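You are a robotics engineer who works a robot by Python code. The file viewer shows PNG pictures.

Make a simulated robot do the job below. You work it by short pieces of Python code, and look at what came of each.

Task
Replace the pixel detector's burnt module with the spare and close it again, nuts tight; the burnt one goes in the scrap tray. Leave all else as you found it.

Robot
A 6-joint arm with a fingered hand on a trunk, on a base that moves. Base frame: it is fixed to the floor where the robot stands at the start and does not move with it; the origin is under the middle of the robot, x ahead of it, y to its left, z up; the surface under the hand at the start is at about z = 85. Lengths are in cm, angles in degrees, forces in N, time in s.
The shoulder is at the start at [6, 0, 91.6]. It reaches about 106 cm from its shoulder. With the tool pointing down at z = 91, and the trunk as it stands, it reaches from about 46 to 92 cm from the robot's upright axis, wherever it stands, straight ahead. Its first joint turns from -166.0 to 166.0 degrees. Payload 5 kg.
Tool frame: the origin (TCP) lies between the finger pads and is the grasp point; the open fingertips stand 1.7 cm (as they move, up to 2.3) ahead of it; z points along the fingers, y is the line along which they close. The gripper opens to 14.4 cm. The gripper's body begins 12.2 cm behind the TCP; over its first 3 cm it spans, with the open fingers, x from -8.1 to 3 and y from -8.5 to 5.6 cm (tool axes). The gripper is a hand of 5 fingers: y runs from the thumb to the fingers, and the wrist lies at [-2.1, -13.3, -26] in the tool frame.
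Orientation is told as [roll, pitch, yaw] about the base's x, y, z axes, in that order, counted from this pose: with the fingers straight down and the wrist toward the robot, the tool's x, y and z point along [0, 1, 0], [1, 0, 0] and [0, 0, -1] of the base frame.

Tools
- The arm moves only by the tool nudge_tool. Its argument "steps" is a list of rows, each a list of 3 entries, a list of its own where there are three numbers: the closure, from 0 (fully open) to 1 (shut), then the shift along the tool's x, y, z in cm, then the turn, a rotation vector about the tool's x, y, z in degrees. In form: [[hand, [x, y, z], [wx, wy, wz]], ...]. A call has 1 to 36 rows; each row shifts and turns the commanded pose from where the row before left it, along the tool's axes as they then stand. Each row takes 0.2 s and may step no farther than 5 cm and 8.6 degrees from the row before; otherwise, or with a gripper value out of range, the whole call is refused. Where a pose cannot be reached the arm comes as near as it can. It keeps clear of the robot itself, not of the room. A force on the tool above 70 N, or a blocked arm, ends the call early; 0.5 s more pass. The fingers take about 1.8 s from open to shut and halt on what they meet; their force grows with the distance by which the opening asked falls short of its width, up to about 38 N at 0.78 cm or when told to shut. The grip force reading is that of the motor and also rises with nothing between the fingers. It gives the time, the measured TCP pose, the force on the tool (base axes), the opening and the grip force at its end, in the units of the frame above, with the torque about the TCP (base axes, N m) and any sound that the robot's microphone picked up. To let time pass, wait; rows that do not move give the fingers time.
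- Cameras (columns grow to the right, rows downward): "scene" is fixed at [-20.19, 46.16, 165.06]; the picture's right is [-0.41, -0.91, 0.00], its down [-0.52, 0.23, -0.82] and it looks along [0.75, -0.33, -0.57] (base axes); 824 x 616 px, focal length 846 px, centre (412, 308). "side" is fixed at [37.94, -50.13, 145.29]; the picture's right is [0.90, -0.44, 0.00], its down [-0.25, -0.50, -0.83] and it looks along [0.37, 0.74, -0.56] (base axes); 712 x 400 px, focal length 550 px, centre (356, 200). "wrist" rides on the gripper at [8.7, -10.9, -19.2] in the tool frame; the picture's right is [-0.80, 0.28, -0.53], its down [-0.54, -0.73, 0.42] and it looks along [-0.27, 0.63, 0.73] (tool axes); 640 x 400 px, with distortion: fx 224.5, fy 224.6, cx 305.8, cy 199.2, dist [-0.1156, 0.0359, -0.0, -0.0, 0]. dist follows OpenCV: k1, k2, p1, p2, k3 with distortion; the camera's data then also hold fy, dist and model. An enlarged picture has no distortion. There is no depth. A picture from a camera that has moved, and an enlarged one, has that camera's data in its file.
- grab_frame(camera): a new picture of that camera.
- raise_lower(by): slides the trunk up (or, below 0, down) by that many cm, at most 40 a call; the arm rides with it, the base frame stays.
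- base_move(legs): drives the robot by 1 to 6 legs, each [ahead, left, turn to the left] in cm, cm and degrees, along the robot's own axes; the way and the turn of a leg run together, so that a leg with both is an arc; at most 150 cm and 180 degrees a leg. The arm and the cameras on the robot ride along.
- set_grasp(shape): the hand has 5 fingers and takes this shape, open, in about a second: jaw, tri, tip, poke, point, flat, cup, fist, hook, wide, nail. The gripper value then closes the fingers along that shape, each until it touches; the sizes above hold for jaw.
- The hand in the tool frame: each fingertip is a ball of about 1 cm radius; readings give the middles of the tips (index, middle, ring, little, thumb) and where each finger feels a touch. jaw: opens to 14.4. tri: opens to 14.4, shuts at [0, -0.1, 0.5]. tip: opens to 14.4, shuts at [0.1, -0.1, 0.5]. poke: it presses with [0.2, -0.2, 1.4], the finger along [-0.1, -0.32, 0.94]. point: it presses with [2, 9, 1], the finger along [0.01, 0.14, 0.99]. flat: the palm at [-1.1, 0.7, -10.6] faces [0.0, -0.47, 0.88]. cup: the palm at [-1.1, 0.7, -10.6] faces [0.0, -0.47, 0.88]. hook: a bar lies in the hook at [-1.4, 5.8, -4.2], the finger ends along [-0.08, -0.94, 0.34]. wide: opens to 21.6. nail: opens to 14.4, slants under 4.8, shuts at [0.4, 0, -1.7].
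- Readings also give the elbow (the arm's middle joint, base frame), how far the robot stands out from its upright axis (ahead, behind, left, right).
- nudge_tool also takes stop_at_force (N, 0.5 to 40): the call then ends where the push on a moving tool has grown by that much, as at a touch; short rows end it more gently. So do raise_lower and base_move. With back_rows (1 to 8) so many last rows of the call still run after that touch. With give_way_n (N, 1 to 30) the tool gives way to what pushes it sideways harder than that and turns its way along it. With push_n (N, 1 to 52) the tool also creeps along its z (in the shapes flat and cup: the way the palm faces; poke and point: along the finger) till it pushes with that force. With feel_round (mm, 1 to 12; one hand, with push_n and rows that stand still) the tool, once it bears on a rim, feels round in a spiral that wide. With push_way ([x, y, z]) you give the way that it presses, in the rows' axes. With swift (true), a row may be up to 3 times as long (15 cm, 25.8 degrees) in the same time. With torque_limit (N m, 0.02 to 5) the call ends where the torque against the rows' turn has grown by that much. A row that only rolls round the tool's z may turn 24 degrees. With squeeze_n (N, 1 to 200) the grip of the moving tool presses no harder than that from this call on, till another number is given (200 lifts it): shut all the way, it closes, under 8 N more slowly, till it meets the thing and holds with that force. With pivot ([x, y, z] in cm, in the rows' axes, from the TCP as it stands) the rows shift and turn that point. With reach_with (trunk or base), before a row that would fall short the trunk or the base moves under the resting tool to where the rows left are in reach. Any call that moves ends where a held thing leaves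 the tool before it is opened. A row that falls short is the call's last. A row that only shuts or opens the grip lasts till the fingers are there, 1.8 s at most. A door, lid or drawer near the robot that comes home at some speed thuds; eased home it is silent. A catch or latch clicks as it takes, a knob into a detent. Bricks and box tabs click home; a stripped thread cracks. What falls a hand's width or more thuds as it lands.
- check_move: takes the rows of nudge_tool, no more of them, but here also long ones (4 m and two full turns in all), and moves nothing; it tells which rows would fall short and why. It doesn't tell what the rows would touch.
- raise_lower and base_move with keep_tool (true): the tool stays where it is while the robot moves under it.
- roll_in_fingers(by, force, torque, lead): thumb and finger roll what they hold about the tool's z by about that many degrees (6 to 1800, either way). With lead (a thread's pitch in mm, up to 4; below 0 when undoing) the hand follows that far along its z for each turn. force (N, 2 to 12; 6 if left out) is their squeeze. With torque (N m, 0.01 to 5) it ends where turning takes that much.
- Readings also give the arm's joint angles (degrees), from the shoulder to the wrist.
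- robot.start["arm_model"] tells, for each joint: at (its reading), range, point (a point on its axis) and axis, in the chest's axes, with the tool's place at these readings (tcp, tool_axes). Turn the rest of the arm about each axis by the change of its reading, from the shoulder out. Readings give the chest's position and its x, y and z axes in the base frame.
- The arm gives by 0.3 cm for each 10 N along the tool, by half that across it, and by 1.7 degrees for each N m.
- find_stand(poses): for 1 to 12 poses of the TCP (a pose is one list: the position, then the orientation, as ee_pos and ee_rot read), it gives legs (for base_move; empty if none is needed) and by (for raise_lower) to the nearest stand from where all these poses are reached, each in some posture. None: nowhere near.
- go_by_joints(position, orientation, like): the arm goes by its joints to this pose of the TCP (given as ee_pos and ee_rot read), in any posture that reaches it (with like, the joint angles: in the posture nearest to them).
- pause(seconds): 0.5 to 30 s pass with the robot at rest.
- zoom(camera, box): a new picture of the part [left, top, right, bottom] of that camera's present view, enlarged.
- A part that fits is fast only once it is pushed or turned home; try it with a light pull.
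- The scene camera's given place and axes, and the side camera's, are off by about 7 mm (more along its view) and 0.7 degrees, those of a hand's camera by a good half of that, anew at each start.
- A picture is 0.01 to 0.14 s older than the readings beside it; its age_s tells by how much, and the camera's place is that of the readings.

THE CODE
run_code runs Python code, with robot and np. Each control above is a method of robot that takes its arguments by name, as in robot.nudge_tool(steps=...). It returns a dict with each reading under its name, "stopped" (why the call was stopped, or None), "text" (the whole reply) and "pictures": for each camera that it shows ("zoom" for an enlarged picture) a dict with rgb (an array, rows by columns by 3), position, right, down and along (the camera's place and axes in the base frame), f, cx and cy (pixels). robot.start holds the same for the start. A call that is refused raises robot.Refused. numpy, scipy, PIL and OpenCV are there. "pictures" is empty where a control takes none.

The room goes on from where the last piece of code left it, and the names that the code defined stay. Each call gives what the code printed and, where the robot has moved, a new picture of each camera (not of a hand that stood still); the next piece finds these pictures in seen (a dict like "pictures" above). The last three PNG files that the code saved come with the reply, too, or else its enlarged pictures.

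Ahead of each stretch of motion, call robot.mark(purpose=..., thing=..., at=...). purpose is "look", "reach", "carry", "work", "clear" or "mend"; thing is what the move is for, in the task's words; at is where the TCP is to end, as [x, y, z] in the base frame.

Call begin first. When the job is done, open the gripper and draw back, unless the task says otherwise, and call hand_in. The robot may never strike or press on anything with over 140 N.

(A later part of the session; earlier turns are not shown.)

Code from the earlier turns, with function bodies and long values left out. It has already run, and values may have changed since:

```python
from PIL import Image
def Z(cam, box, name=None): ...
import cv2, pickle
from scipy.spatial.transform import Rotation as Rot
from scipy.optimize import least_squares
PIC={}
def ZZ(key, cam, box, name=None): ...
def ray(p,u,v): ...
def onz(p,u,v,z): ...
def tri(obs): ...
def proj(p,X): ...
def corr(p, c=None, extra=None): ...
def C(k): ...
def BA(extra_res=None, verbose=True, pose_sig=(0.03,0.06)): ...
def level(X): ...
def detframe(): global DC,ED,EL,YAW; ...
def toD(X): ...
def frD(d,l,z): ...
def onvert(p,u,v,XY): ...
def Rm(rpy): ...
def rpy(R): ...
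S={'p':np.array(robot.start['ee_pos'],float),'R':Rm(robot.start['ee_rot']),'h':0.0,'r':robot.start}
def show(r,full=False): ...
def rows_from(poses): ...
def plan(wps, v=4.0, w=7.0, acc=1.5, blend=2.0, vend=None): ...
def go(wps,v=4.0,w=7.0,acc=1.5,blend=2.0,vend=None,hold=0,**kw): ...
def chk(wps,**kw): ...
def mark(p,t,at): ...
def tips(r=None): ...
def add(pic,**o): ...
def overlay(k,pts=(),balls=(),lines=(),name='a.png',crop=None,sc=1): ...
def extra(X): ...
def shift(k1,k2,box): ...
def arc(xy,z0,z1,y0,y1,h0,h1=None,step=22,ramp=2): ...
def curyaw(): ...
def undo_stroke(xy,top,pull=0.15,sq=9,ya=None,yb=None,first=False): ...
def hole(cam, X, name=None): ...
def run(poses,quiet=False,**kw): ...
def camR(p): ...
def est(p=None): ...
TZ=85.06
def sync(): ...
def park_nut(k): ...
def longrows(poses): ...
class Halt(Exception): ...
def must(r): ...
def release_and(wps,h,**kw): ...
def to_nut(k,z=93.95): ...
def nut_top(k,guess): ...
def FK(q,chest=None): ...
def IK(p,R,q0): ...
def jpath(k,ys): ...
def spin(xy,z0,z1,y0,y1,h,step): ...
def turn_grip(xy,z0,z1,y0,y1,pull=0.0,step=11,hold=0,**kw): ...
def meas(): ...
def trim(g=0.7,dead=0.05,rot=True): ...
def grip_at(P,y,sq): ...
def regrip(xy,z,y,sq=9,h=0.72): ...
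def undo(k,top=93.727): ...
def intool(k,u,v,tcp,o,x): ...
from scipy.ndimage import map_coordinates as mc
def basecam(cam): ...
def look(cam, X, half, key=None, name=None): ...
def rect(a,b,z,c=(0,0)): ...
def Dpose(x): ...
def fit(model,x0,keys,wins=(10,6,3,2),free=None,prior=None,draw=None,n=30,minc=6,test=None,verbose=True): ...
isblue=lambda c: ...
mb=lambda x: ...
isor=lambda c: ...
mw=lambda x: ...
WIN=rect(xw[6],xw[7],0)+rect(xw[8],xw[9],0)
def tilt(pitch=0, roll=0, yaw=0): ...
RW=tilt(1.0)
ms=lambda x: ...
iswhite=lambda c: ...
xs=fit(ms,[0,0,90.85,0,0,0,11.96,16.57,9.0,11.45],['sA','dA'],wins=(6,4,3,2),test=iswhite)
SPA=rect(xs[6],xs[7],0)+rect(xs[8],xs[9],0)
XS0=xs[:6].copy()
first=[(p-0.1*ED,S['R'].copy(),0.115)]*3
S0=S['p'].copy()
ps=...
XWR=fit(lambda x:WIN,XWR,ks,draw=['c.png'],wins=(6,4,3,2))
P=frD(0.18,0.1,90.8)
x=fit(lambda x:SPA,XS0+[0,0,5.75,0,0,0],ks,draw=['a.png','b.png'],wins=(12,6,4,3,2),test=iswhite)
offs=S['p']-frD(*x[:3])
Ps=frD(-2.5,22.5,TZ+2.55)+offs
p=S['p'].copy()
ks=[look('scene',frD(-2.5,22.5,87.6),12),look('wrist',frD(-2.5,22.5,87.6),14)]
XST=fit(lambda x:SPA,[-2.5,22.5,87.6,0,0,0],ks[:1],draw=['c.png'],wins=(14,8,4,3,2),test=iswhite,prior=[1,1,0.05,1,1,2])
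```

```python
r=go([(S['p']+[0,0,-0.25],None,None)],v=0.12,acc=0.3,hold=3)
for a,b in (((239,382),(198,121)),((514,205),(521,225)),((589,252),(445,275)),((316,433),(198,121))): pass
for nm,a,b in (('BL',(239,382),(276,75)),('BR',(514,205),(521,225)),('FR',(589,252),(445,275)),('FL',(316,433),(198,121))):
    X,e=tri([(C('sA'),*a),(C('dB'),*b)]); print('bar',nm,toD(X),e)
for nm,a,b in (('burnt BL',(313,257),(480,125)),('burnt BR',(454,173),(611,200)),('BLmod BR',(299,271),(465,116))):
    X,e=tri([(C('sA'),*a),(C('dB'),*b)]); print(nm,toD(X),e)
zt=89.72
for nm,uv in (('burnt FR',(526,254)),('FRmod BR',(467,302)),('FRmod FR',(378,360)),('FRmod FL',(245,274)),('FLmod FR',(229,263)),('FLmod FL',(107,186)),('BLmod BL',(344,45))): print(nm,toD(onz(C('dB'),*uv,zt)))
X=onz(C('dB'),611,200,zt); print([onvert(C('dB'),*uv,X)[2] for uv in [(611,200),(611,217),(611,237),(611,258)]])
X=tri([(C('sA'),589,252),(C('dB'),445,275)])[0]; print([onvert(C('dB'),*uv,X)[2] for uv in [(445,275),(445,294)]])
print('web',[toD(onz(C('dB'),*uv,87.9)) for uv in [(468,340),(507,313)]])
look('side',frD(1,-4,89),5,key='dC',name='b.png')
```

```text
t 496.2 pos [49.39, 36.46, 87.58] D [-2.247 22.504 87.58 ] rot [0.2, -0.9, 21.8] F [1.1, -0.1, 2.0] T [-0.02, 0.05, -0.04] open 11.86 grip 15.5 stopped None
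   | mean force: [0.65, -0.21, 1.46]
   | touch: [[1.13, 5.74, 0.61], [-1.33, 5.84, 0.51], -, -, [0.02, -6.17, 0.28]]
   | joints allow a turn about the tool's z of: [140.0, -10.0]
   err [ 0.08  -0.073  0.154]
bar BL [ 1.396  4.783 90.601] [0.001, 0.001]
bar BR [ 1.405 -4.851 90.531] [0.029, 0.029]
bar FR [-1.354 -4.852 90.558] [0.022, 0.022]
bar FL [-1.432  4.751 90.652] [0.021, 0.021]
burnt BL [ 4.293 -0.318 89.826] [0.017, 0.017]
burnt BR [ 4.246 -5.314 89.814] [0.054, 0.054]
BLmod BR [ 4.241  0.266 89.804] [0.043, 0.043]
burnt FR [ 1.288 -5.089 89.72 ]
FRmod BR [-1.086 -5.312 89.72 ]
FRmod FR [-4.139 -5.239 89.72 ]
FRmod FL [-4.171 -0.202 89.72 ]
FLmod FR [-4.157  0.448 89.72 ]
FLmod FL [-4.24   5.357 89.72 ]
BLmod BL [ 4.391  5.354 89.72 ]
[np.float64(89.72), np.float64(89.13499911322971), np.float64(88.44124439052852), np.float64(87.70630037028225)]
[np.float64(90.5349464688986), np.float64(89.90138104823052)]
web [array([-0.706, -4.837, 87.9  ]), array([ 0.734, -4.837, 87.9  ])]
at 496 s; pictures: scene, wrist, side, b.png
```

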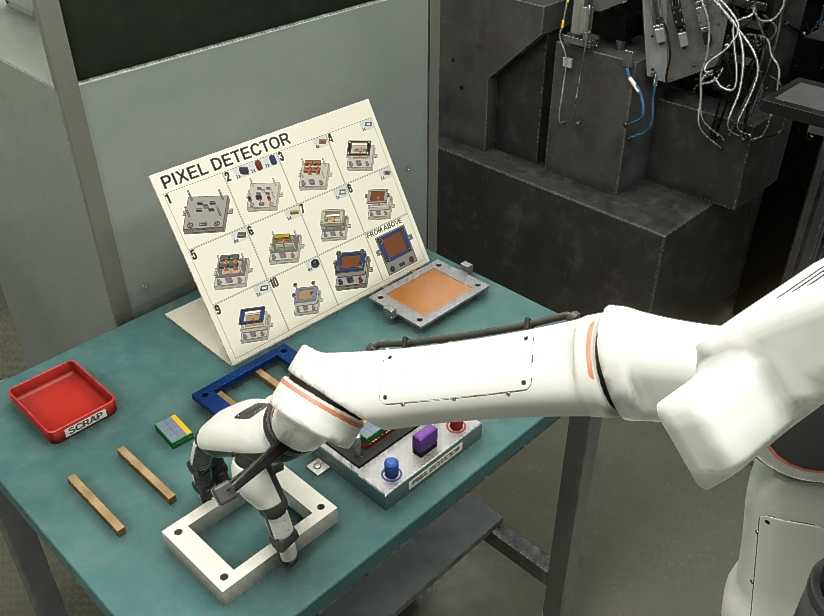

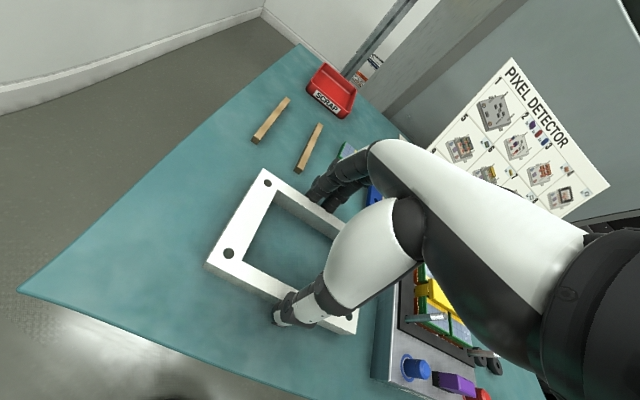

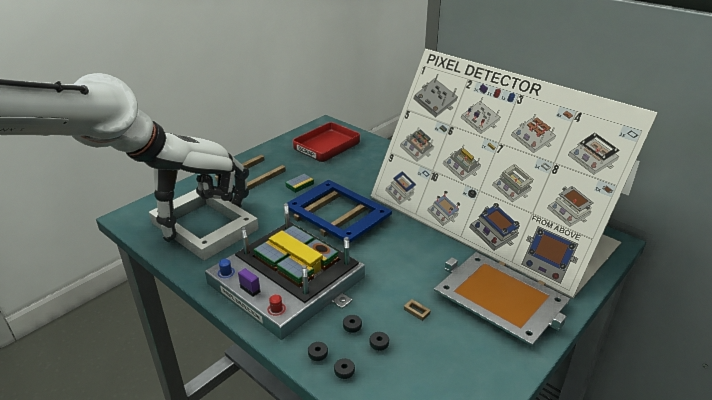

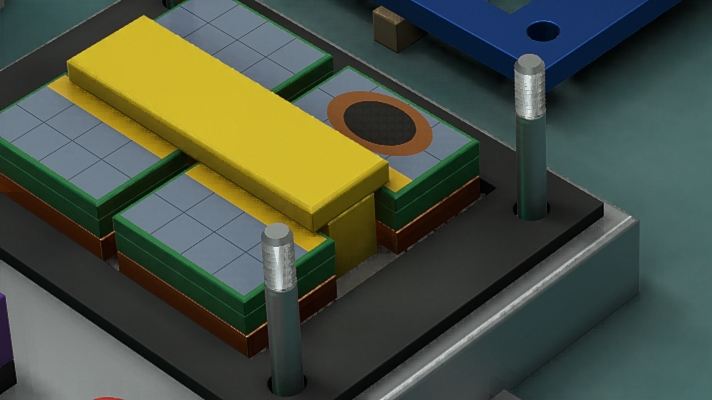

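```python
def Rh(yaw=0,pitch=0,roll=0):
    # hand yawed from the detector's axes; pitch>0 lifts the finger side
    return Rm([0,0,YAW+yaw])@Rot.from_euler('xy',[-pitch,roll],degrees=True).as_matrix()
print(np.round(Rh(0,1.0)-tilt(1.0),4).max(), Rh(-90,1.3)@np.array([0,1,0]))
RB=Rh(-90,1.3); P=frD(0,0,90.6); mark('reach','gold bar',P)
p=S['p'].copy(); print(trim()); PST=S['p'].copy(); p=S['p'].copy()
r=release_and([(p+[0,0,4],None,None),(p+[0,0,10.5]-2*EL,Rh(-15),None),(P+[0,0,7.5],RB,None)],0.08,w=8.3,acc=1.0,vend=0.8,blend=1.5,hold=0)
r=robot.set_grasp(shape='nail'); show(r); S['h']=0.0; print(r['fingertips'])
r=must(go([(P+[0,0,3.2],RB,0.22)],acc=1.0,vend=0.6,hold=2)); print(r['fingertips']); print(trim())
ks=[look('scene',frD(-2.5,22.5,87.6),12),look('side',frD(-2.5,22.5,87.6),14)]
XST=fit(lambda x:SPA,XST,ks,wins=(14,8,4,3,2),test=iswhite)
look('scene',frD(0,0,91),9,key='sC',name='a.png');look('side',frD(0,0,91),10,key='dC',name='b.png');look('wrist',frD(0,0,90),9,key='wC',name='c.png')
```

```text
-0.0 [ 0.369 -0.929  0.023]
(array([ 0.07, -0.13,  0.09]), array([0.12, 0.1 , 0.16]))
t 501.6 pos [59.83, 16.5, 97.96] D [ 0.092  0.1   97.96 ] rot [0.1, -1.1, -68.4] F [-0.2, 0.3, -0.1] T [0.01, 0.0, -0.01] open 13.27 grip 0.1 stopped None
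   | joints allow a turn about the tool's z of: [40.0, -190.0]
   err [ 0.048  0.127 -0.14 ]
t 502.5 pos [59.83, 16.51, 97.96] D [ 0.095  0.11  97.96 ] rot [0.0, -1.1, -68.3] F [0.1, 0.2, 1.0] T [0.01, -0.05, 0.01] open 12.89 grip 0.1 stopped None
[[-0.04, 8.02, 0.44], [-1.31, -0.51, -6.46], [-3.55, -0.95, -7.86], [-5.25, -1.16, -8.82], [-0.05, -8.15, 0.29]]
t 504.6 pos [59.79, 16.66, 93.77] D [ 0.114  0.264 93.77 ] rot [0.0, -1.1, -68.3] F [-0.2, 0.0, 0.1] T [0.01, 0.01, 0.0] open 11.18 grip 0.1 stopped None
   | mean force: [0.12, 0.22, -0.12]
   | joints allow a turn about the tool's z of: [50.0, -200.0]
   err [ 0.008  0.287 -0.03 ]
[[-0.04, 6.55, 0.64], [-1.19, -0.54, -6.67], [-3.55, -0.95, -7.86], [-5.09, -1.14, -8.8], [0.06, -6.72, 0.46]]
(array([-0.06,  0.18, -0.05]), array([ 0.11, -0.02,  0.09]))
fit [-2.586 22.511 87.556  0.126 -0.054  0.457] n [240, 240] inl 1.00 med 0.25
at 505 s; pictures: scene, wrist, side, a.png, b.png, c.png
```

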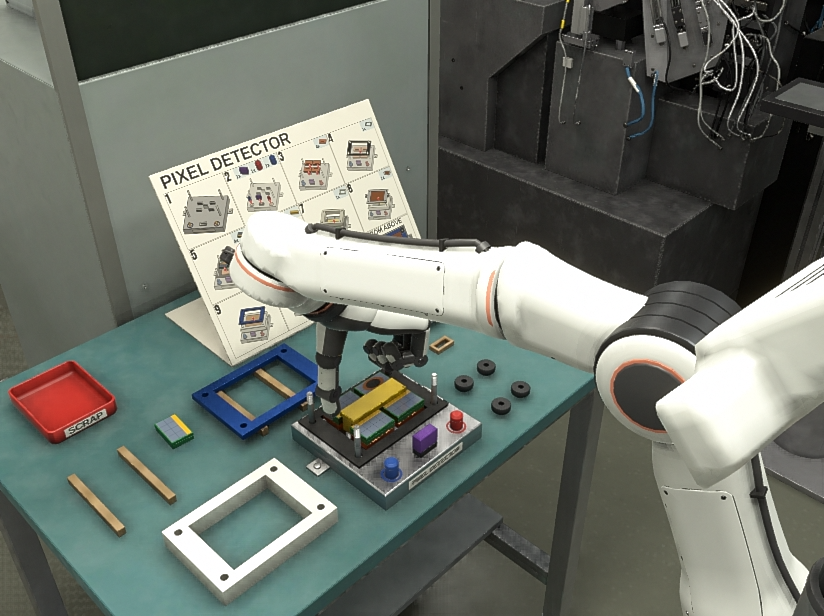

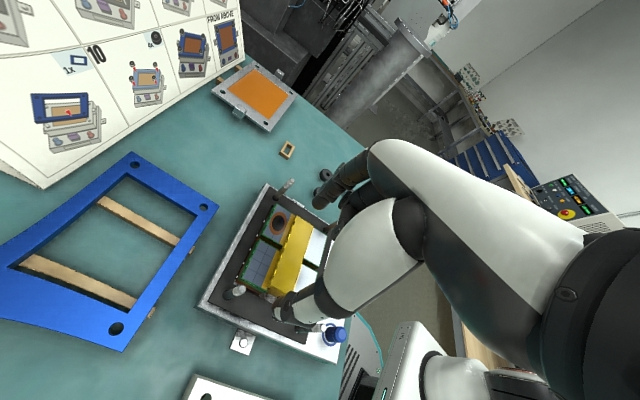

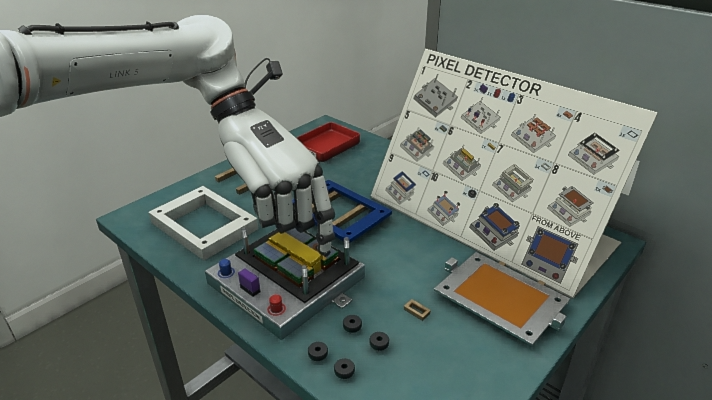

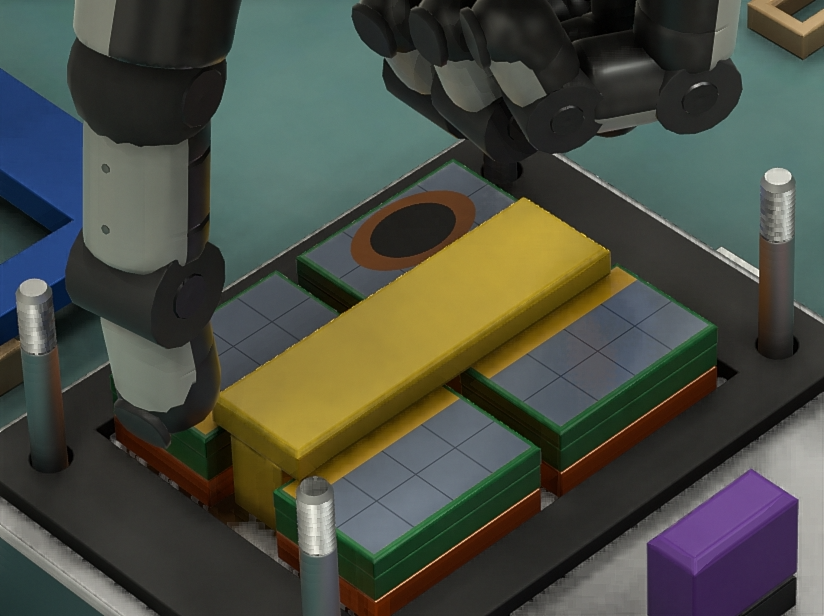

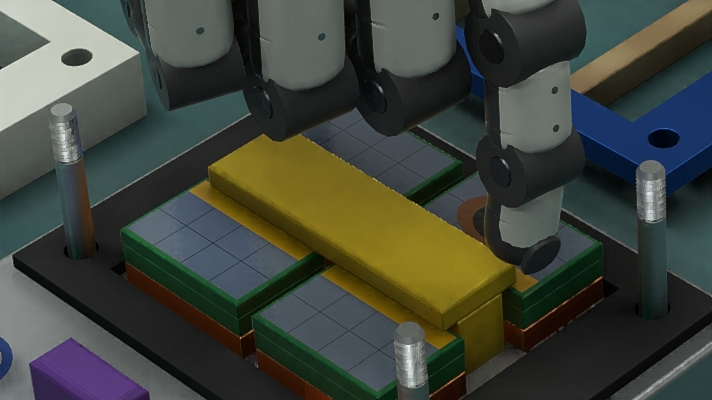

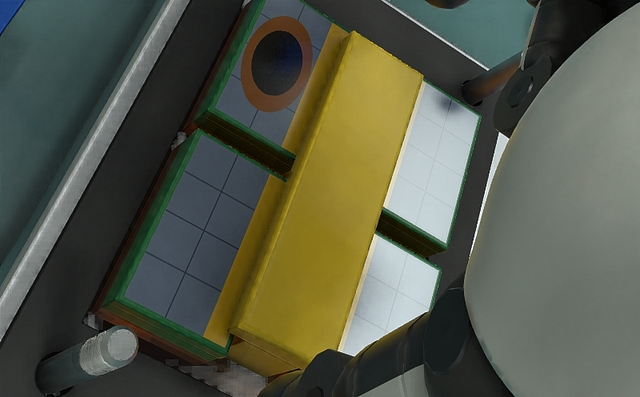

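```python
p,R=meas()
def inT(k,u,v,x):
    c,d=ray(C(k),u,v); c=R.T@(c-p); d=R.T@d; return c+d*(x-c[0])/d[0]
print('middle PIP',inT('dC',375,95,-2.1),'ring',inT('dC',260,100,-4.5),'little',inT('sC',700,95,-6.6),inT('sC',568,120,-6.3))
print('stud in tool at grasp',R.T@(frD(-4.5,-7,93.3)-frD(0,0,90.6)))
isyel=lambda c:(c[:,0]>c[:,2]*2.5+30)&(c[:,1]>c[:,0]*0.65)
mbar=lambda x:rect(x[6],x[7],0)
xg=fit(mbar,[0,-0.04,90.58,0,0,0,2.8,9.62],['sA','dB','sC','dC','wC'],wins=(4,3,2),test=isyel)
BAR=rect(xg[6],xg[7],0); XG0=xg[:6].copy()
t,Rr=Dpose(xg)
for k,n in zip(['sC','dB','wC'],'abc'): overlay(k,lines=[[Rr@a+t,Rr@b+t] for a,b in BAR],name=n+'.png')
```

```text
middle PIP [-2.1    3.823 -3.766] ring [-4.5    2.166 -4.148] little [-6.6    2.614 -5.63 ] [-6.3   -0.921 -6.932]
stud in tool at grasp [-4.508  7.048 -2.557]
fit [ 0.02   0.007 90.617  0.142 -0.24   0.19   2.742  9.611] n [120, 120, 110, 109, 47] inl 0.89 med 0.26
at 505 s; pictures: a.png, b.png, c.png
```

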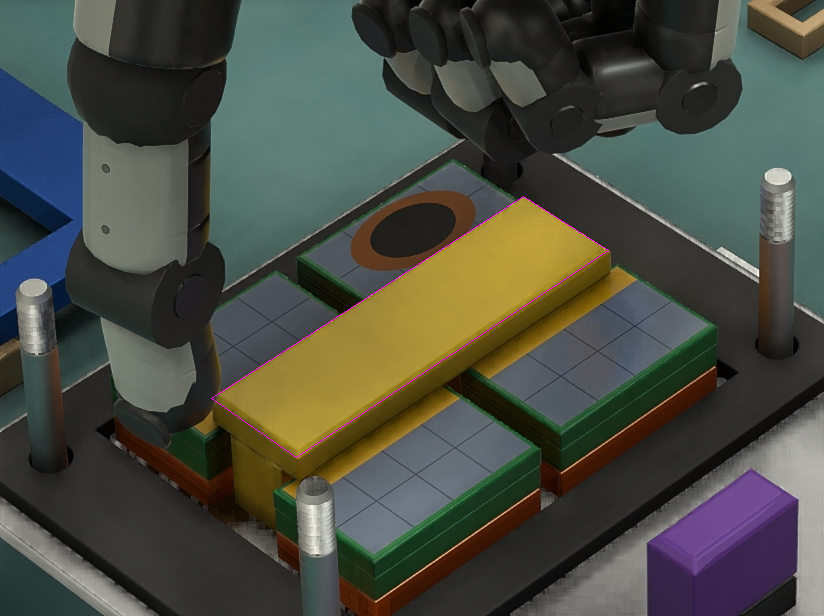

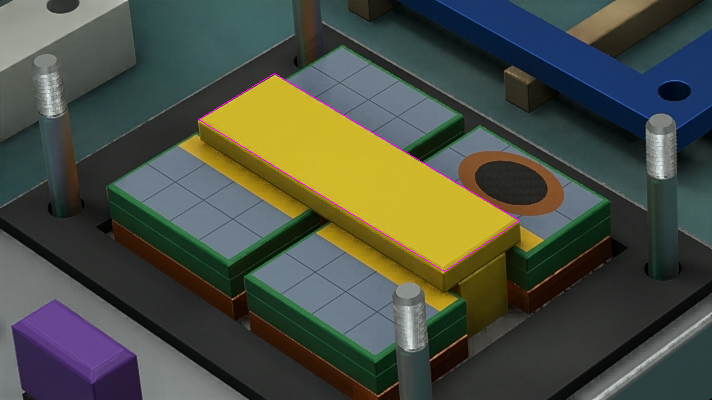

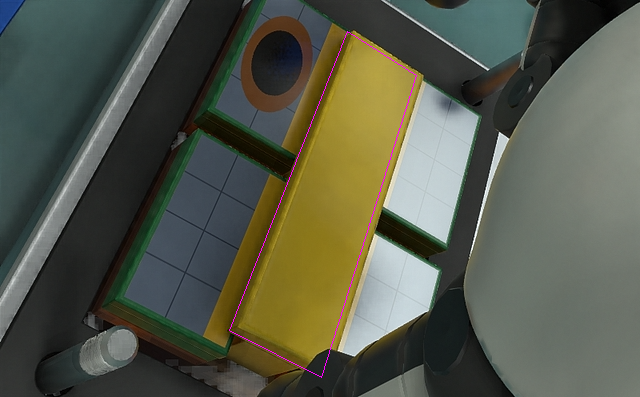

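```python
P=frD(0,0,90.6)
r=must(go([(P,RB,0.225)],v=0.9,acc=0.5,vend=0.3,hold=1,stop_at_force=5)); print([toD(t) for t in tips()[[0,4]]], toD(est()[0]))
r=must(run([(P,RB,0.27)]+[(P,RB,1.0)]*4,squeeze_n=20)); print([toD(t) for t in tips()[[0,4]]])
look('scene',frD(0,0,91),9,key='sC',name='a.png');look('side',frD(0,0,91),10,key='dC',name='b.png');look('wrist',frD(0,0,90),9,key='wC',name='c.png')
```

```text
t 506.5 pos [59.86, 16.35, 90.48] D [ 0.064 -0.05  90.48 ] rot [0.0, -1.1, -68.3] F [1.1, 0.2, 0.0] T [-0.02, 0.0, 0.04] open 11.18 grip 0.1 stopped None
   | joints allow a turn about the tool's z of: [60.0, -200.0]
   err [ 0.078 -0.023 -0.12 ]
[array([ 0.03 , -6.611, 89.966]), array([ 0.119,  6.66 , 89.891])] [-0.04   0.097 90.401]
t 509.1 pos [59.9, 16.31, 90.48] D [ 0.087 -0.102 90.48 ] rot [-0.1, -1.2, -68.4] F [-1.5, -0.2, 0.6] T [0.01, -0.04, -0.03] open 9.09 grip 19.9 stopped None
   | mean force: [-0.17, -0.54, -0.02]
   | touch: [[0.0, 4.7, 0.67], -, -, -, [0.04, -4.86, 0.53]]
   | joints allow a turn about the tool's z of: [60.0, -200.0]
   err [ 0.118 -0.063 -0.12 ]
[array([ 0.051, -5.473, 89.992]), array([ 0.021,  5.607, 89.9  ])]
at 509 s; pictures: scene, wrist, side, a.png, b.png, c.png
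```

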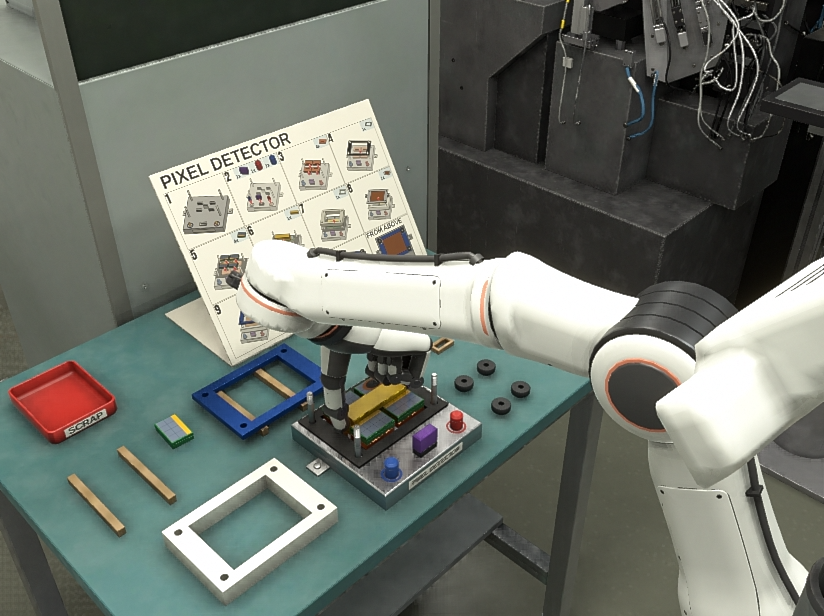

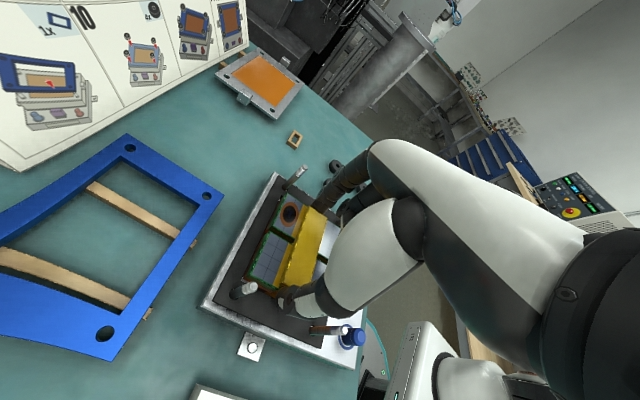

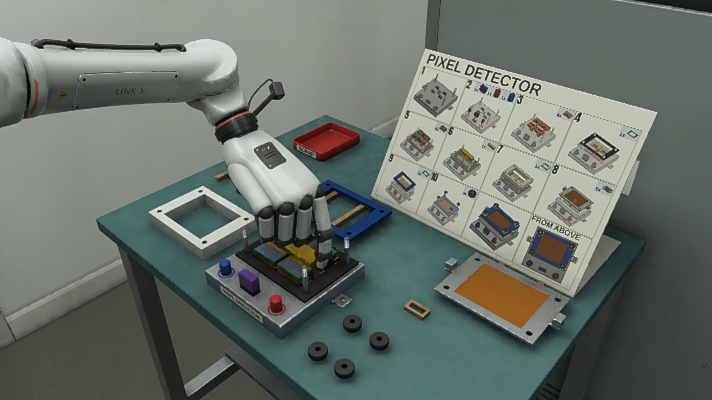

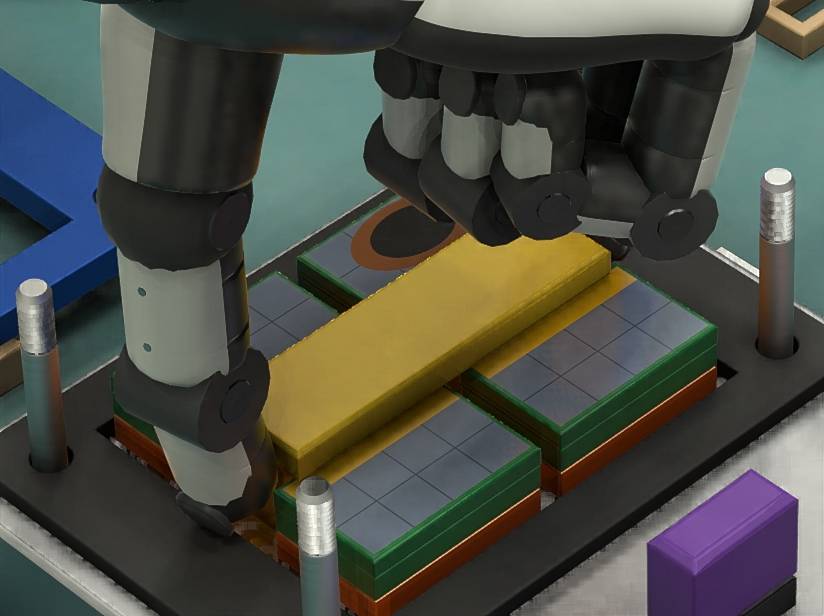

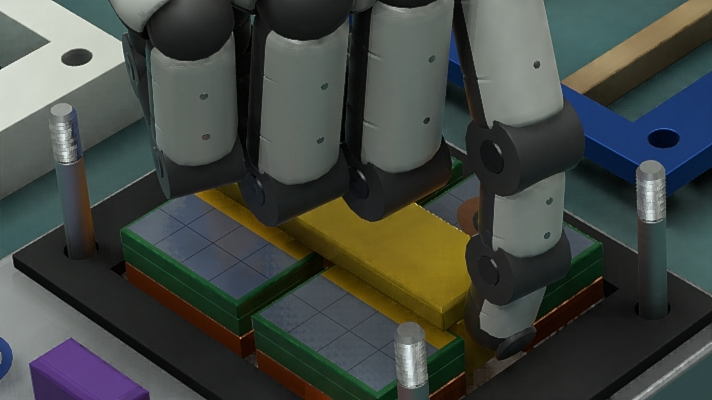

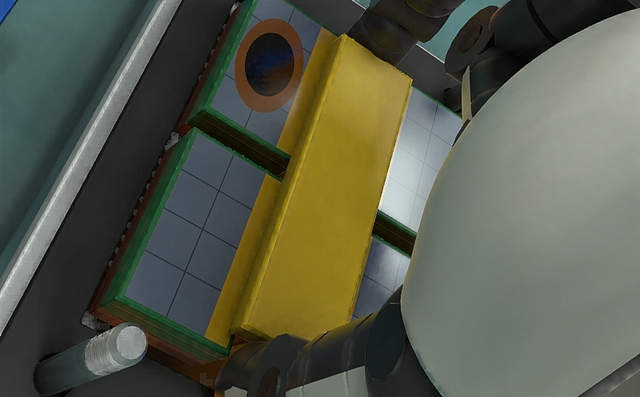

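```python
mark('carry','gold bar',frD(1.5,-30,87.9))
r=go([(S['p']+[0,0,2.6],None,None)],v=0.3,acc=0.15,vend=0.4,hold=2,stop_at_force=25)
ks=[look('scene',frD(0,0,92),9,key='sC'),look('side',frD(0,0,92),10,key='dC'),look('wrist',frD(0,0,92),9,key='wC')]
x=fit(lambda x:BAR,XG0+[0,0,2.55,0,0,0],ks[:2],wins=(12,6,4,3,2),test=isyel,draw=['a.png','b.png'])
Image.fromarray(PIC['wC']['rgb']).save('c.png')
```

```text
t 512.1 pos [60.07, 16.25, 93.23] D [ 0.223 -0.221 93.23 ] rot [0.0, -1.4, -68.4] F [-0.7, 0.4, -0.5] T [0.01, -0.01, -0.02] open 9.15 grip 19.4 stopped None
   | mean force: [0.0, -0.06, -0.41]
   | touch: [[0.03, 4.65, 0.56], -, -, -, [0.11, -4.89, 0.51]]
   | joints allow a turn about the tool's z of: [50.0, -200.0]
   | heard: pop
   err [ 0.288 -0.123  0.03 ]
fit [ -0.33   -0.077  93.699   0.989 -17.147   0.774] n [55, 33] inl 0.86 med 0.25
at 512 s; pictures: scene, wrist, side, a.png, b.png, c.png
```

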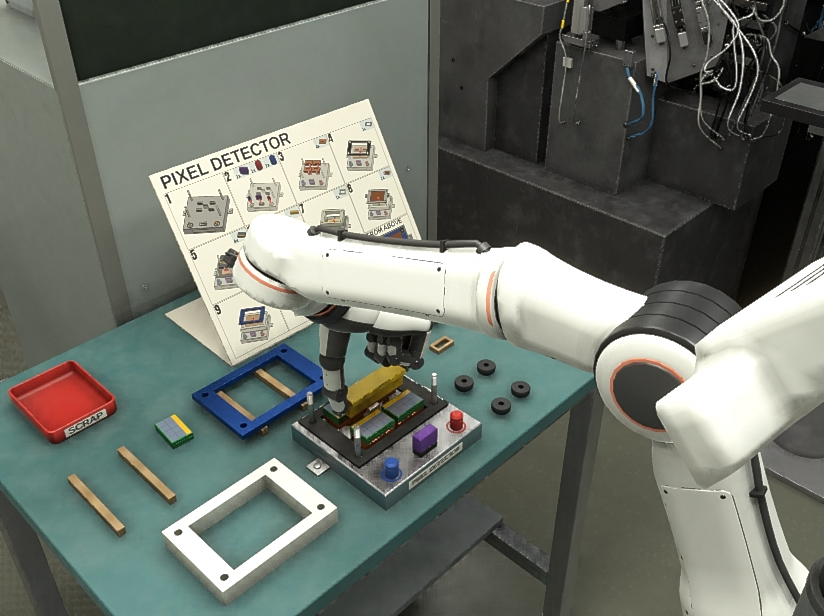

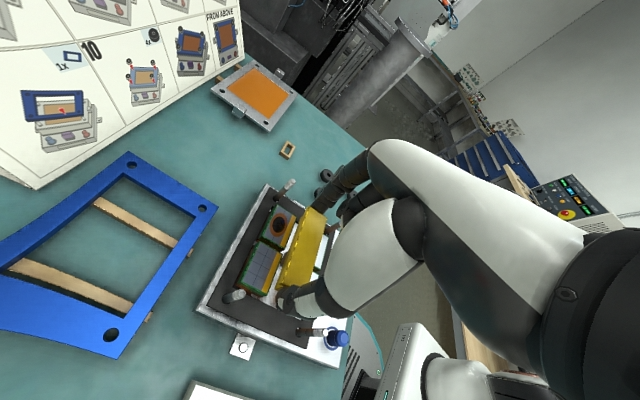

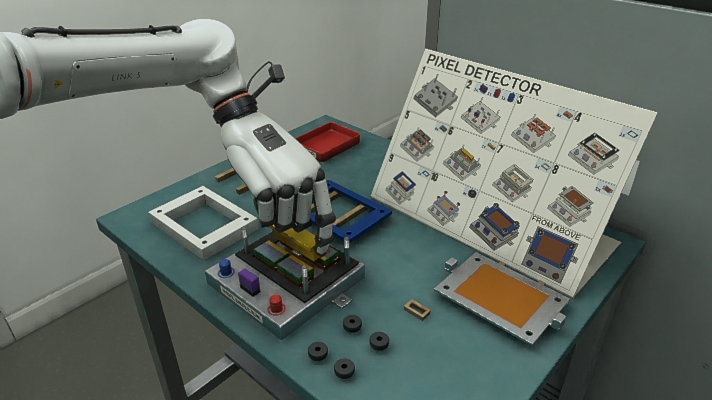

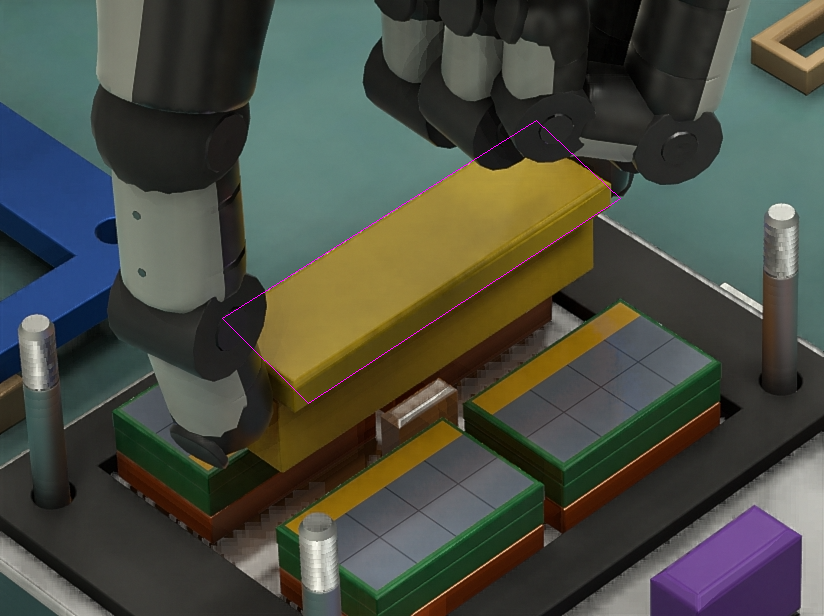

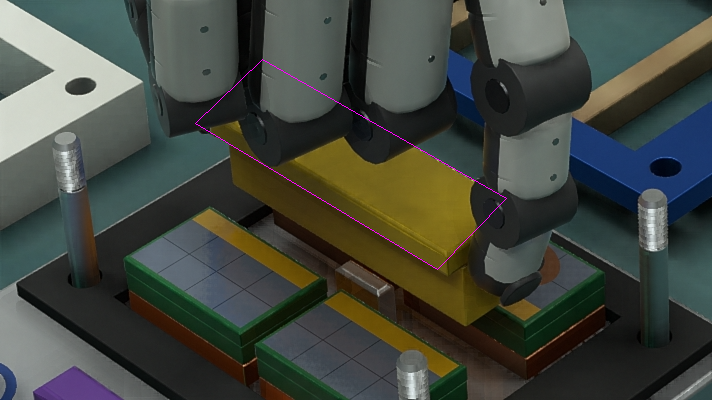

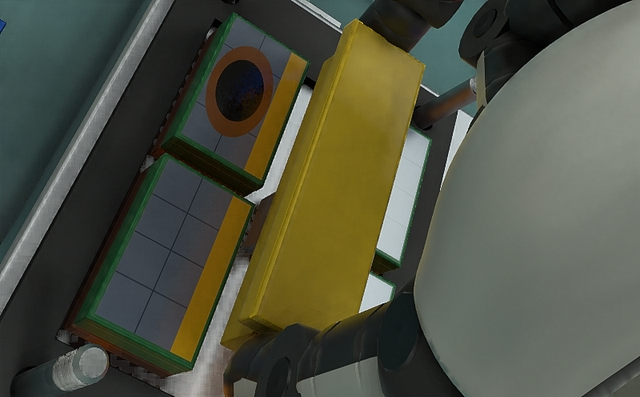

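```python
def fit(model,x0,keys,wins=(10,6,3,2),free=None,prior=None,draw=None,n=30,minc=5,test=None,verbose=True,sc=1):
    x=np.array(x0,float); free=list(range(len(x))) if free is None else free
    G={k:cv2.GaussianBlur(PIC[k]['rgb'].astype(np.float32),(0,0),0.8) for k in keys}; Q={k:C(k) for k in keys}
    tt=np.linspace(0.06,0.94,n)[:,None]; code={'scene':'s','side':'d','wrist':'w'}
    def edges(x,k): return [e[:2] for e in model(x) if len(e)==2 or code[PIC[k]['cam']] in e[2]]
    def pts(x,k):
        t,R=Dpose(x); E=edges(x,k); A=np.concatenate([a+(b-a)*tt for a,b in E]); D=np.concatenate([np.tile((b-a)/np.linalg.norm(b-a),(n,1)) for a,b in E])
        W=np.concatenate([np.full(n,min(1,np.sqrt(np.linalg.norm(b-a)/4))) for a,b in E])
        return A@R.T+t,D@R.T,W
    for w in wins:
        obs=[]
        for k in keys:
            A,D,Wt=pts(x,k)
            q=Q[k]; uv=proj(q,A); d=proj(q,A+0.05*D)-uv; d/=np.linalg.norm(d,axis=1)[:,None]; nn=np.stack([-d[:,1],d[:,0]],1)
            s=np.arange(-w-1,w+1.01,0.25); H,W=G[k].shape[:2]; prof=0
            for o in (-2,0,2):
                U=uv[:,None,:]+s[None,:,None]*nn[:,None,:]+o*d[:,None,:]
                prof=prof+np.stack([mc(G[k][...,c],[U[...,1],U[...,0]],order=1,mode='nearest') for c in range(3)],-1)/3
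            g=np.linalg.norm(prof[:,8:]-prof[:,:-8],axis=-1); so=s[4:-4]
            j=(g*np.exp(-0.5*(so/(2.0*w))**2)).argmax(1); gm=g[np.arange(len(j)),j]
            ok=(gm>minc)&(j>0)&(j<len(so)-1)&(uv[:,0]>3)&(uv[:,0]<W-3)&(uv[:,1]>3)&(uv[:,1]<H-3)
            e=uv+so[j][:,None]*nn
            if test is not None:
                col=lambda P:np.stack([mc(G[k][...,c],[P[:,1],P[:,0]],order=1,mode='nearest') for c in range(3)],-1)
                ok&=test(col(e+3*nn))|test(col(e-3*nn))
            obs.append((k,np.where(ok)[0],e[ok],nn[ok],Wt[ok]))
        def res(y):
            z=x.copy(); z[free]=y
            r=[((proj(Q[k],pts(z,k)[0][i])-e)*nn).sum(1)*Wt for k,i,e,nn,Wt in obs if len(i)]
            if prior is not None: r.append((z-np.array(x0))[free]/np.array(prior)[free])
            return np.concatenate(r)
        s=least_squares(res,x[free],loss='cauchy',f_scale=max(0.6,w/5)); x[free]=s.x
    r=res(x[free])
    if verbose: print('fit',np.round(x,3),'n',[len(o[1]) for o in obs],'inl %.2f'%np.mean(abs(r)<1),'med %.2f'%np.median(abs(r)))
    if draw:
        t,R=Dpose(x)
        for k,nm in zip(keys,draw): overlay(k,lines=[[R@a+t,R@b+t] for a,b in edges(x,k)],name=nm,sc=sc)
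    return x
V=lambda *a:np.array(a,float)
def barm(x):
    a,b,t,w,H=x[6]/2,x[7]/2,x[8],x[9]/2,x[10]
    return [(V(a,-b,0),V(a,b,0),'sd'),(V(-a,-b,0),V(-a,b,0),'w'),(V(-a,-b,0),V(a,-b,0),'sw'),(V(-a,b,0),V(a,b,0),'d'),
      (V(-a,-b,-t),V(-a,b,-t),'sd'),(V(-w,-b,-H),V(-w,b,-H),'sd'),(V(-a,-b,0),V(-a,-b,-t),'s'),(V(-w,-b,-t-0.7),V(-w,-b,-H),'s'),
      (V(-a,b,0),V(-a,b,-t),'d'),(V(-w,b,-t-0.7),V(-w,b,-H),'d'),(V(-w,b,-H),V(w,b,-H),'s'),(V(-w,-b,-H),V(w,-b,-H),'d'),
      (V(a,-b,-t),V(a,b,-t),'w'),(V(w,-b,-H),V(w,b,-H),'w')]
isyel=lambda c:(c[:,0]>c[:,2]*2.5+20)&(c[:,1]>c[:,0]*0.65)
for nm,a,b in (('FR top',(610,184),(447,252)),('web FR bottom',(593,269),(467,325)),('web FL bottom',(283,472),(232,185))):
    X,e=tri([(C('sC'),*a),(C('dC'),*b)]); print(nm,toD(X),e)
x=fit(barm,[0.2,-0.15,93.2,0,0,0,2.76,9.62,0.68,1.44,2.8],ks[:2],wins=(8,5,3,2),test=isyel,draw=['a.png','b.png'],prior=[1,1,1,3,3,3,.02,.02,.03,.02,.1])
```

```text
FR top [-1.201 -4.87  93.51 ] [0.05, 0.05]
web FR bottom [-0.636 -4.869 90.684] [0.029, 0.029]
web FL bottom [-0.713  4.653 90.701] [0.036, 0.036]
fit [ 0.141 -0.097 93.501  0.104 -0.051  0.19   2.794  9.559  0.66   1.639  2.794] n [175, 112] inl 0.96 med 0.18
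at 512 s; pictures: a.png, b.png
```

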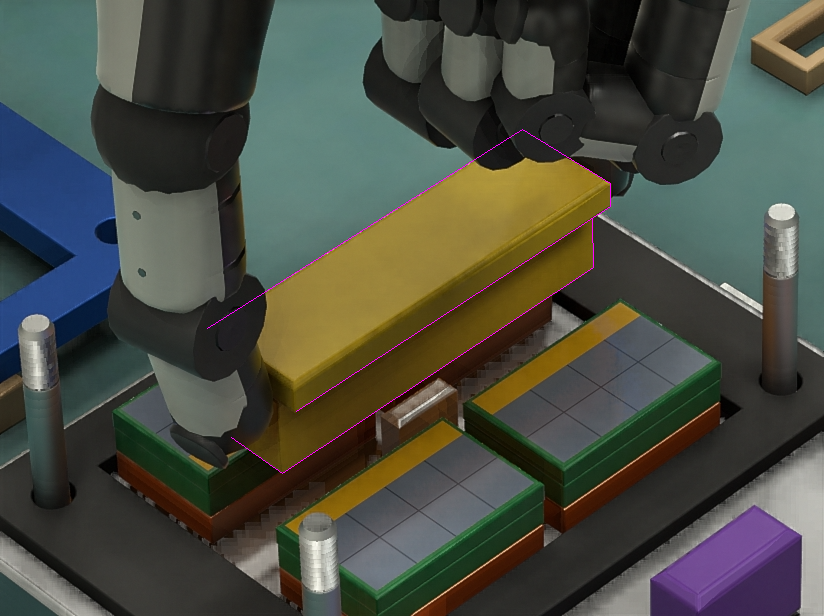

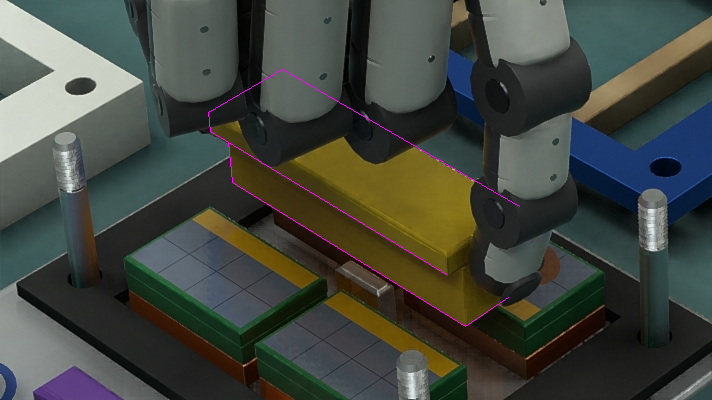

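```python
BARD=x[6:].copy(); barM=lambda x:barm(np.r_[x[:6],BARD])
print(trim())
offg=S['p']-frD(*x[:3]); print(offg)
Pg=frD(1.5,-30,TZ+2.8)+offg; p=S['p'].copy()
wps=[(p+[0,0,3.6],None,None),(Pg+[0,0,9.2]+6*EL,None,None),(Pg+[0,0,2.5],None,None),(Pg+[0,0,0.25],None,None)]
chk(wps,v=3.2)
r=must(go(wps,v=3.2,acc=0.9,vend=0.3,blend=1.5,hold=1))
ks=[look('scene',frD(1.5,-30,87),9),look('side',frD(1.5,-30,87),10)]
x=fit(barM,[1.5,-30,88.1,0,0,0],ks[:2],wins=(14,8,5,3,2),test=isyel,draw=['a.png','b.png'],prior=[1,1,1,3,3,3])
look('scene',frD(0,0,89.5),8.5,key='sD',name='c.png')
```

```text
(array([ 0.19, -0.17,  0.06]), array([-0.06, -0.06, -0.01]))
[-0.032 -0.082 -0.257]
15 rows: every row is in reach
fingertips at the last pose, as now bent (base frame): [[74.2, -16.1, 87.4], [70.9, -11.0, 96.1], [68.5, -11.5, 97.1], [67.0, -12.1, 97.8], [70.1, -5.8, 87.2]]
t 516.3 pos [72.04, -11.15, 87.8] D [  1.239 -30.104  87.8  ] rot [0.0, -1.2, -68.3] F [0.3, 0.7, -1.1] T [0.01, -0.03, -0.04] open 9.15 grip 20.1 stopped None
   | touch: [[-0.01, 4.74, 0.58], -, -, -, [0.0, -4.87, 0.48]]
   | joints allow a turn about the tool's z of: [60.0, -160.0]
   err [-0.173 -0.111 -0.053]
fit [  1.388 -29.992  87.993   0.291  -0.189   0.277] n [175, 112] inl 1.00 med 0.14
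at 516 s; pictures: scene, wrist, side, a.png, b.png, c.png
```

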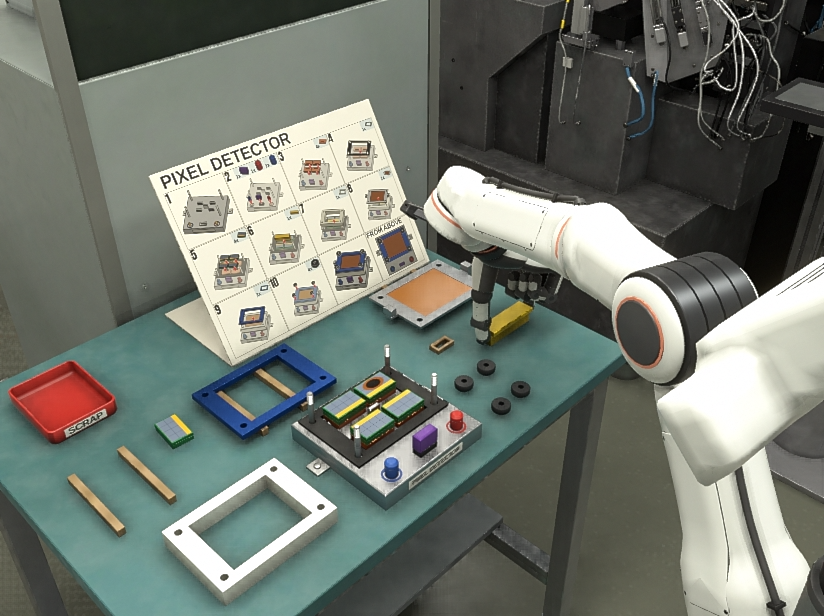

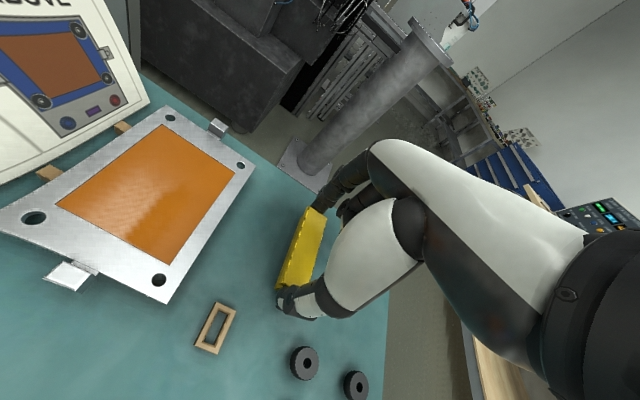

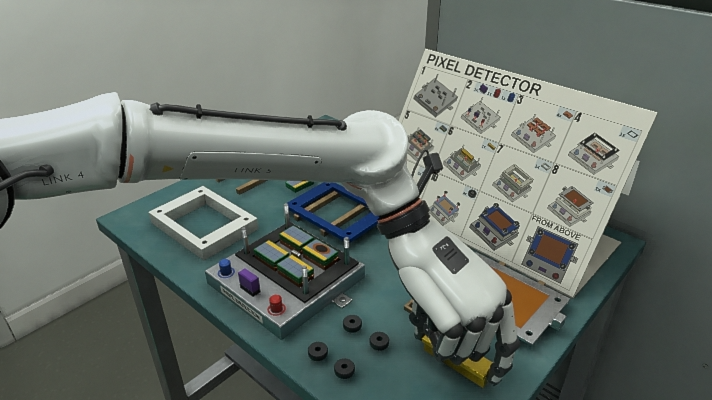

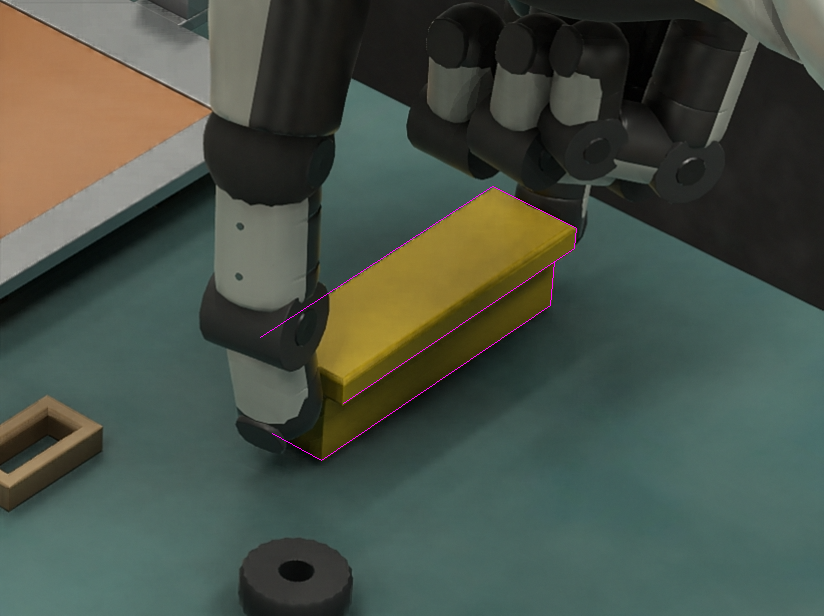

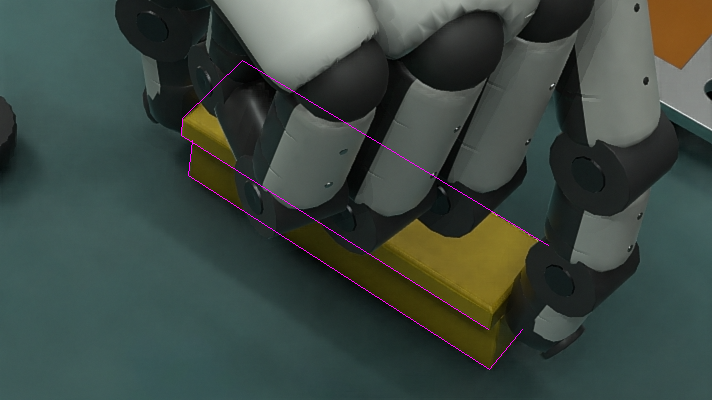

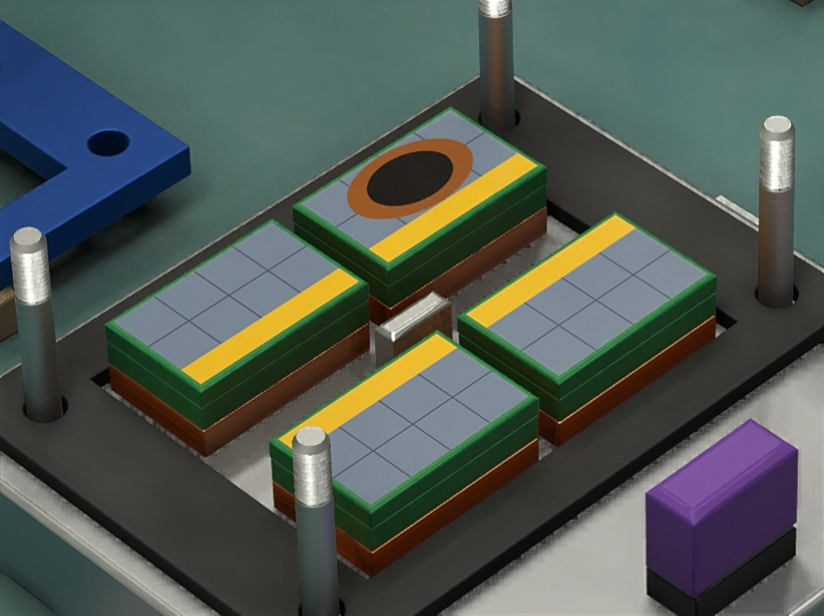

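```python
r=go([(S['p']+[0,0,-0.24],None,None)],v=0.15,acc=0.3,hold=3)
ks=[look('scene',frD(1.5,-30,87),9),look('side',frD(1.5,-30,87),10)]
XGT=fit(barM,[1.4,-30,87.8,0,0,0],ks[:2],wins=(8,5,3,2),test=isyel,prior=[1,1,1,3,3,3])
look('side',frD(0,0,89.5),8.5,key='dD')
def modm(x):
    a,b,s=x[6]/2,x[7]/2,x[8]
    return rect(2*a,2*b,0)+[(V(-a+s,-b,0),V(-a+s,b,0))]
nogreen=lambda c:((c[:,2]>c[:,1]*0.95)&(c[:,2]>60))|((c[:,0]>c[:,2]*2.5+20)&(c[:,1]>c[:,0]*0.65))
for nm,x0 in (('BR',[2.7,-2.8,89.81,0,0,0]),('BL',[2.7,2.8,89.81,0,0,0]),('FR',[-2.7,-2.8,89.81,0,0,180]),('FL',[-2.7,2.8,89.81,0,0,180])):
    xm=fit(modm,x0+[2.9,4.72,0.6],['sD','dD'],wins=(4,3,2),test=nogreen,draw=['a.png','b.png'] if nm=='BR' else None)
    if nm=='BR': XM0=xm.copy()
MODD=XM0[6:].copy(); modM=lambda x:modm(np.r_[x[:6],MODD])
look('scene',frD(18.85,19.56,86.3),7,key='sE');look('side',frD(18.85,19.56,86.3),7,key='dE')
XSP=fit(modM,[18.85,19.56,86.28,0,0,85.5],['sE','dE'],wins=(6,4,3,2),test=nogreen,draw=['c.png'])
```

```text
t 517.4 pos [72.07, -11.0, 87.69] D [  1.322 -29.975  87.69 ] rot [0.1, -1.2, -68.3] F [0.4, -0.5, -0.9] T [-0.04, -0.01, -0.01] open 9.15 grip 20.3 stopped None
   | mean force: [-0.33, -0.04, 0.08]
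   | touch: [[0.03, 4.66, 0.57], -, -, -, [0.04, -4.96, 0.52]]
   | joints allow a turn about the tool's z of: [60.0, -160.0]
   err [-0.143  0.039  0.077]
fit [  1.421 -29.924  87.826   0.23   -0.139   0.217] n [175, 112] inl 1.00 med 0.15
fit [ 2.703 -2.778 89.891  0.541 -0.189  0.369  2.93   4.746  0.653] n [140, 138] inl 0.99 med 0.25
fit [ 2.715  2.818 89.892  0.411 -0.319  0.288  2.929  4.73   0.651] n [142, 145] inl 1.00 med 0.26
fit [ -2.708  -2.785  89.887  -0.557   0.004 180.315   2.911   4.746   0.653] n [148, 132] inl 0.98 med 0.30
fit [ -2.696   2.811  89.885  -0.363  -0.142 180.269   2.92    4.74    0.666] n [119, 148] inl 0.90 med 0.31
fit [18.819 19.609 86.34   0.315 -0.66  85.185] n [148, 60] inl 1.00 med 0.22
at 517 s; pictures: scene, wrist, side, a.png, b.png, c.png
```

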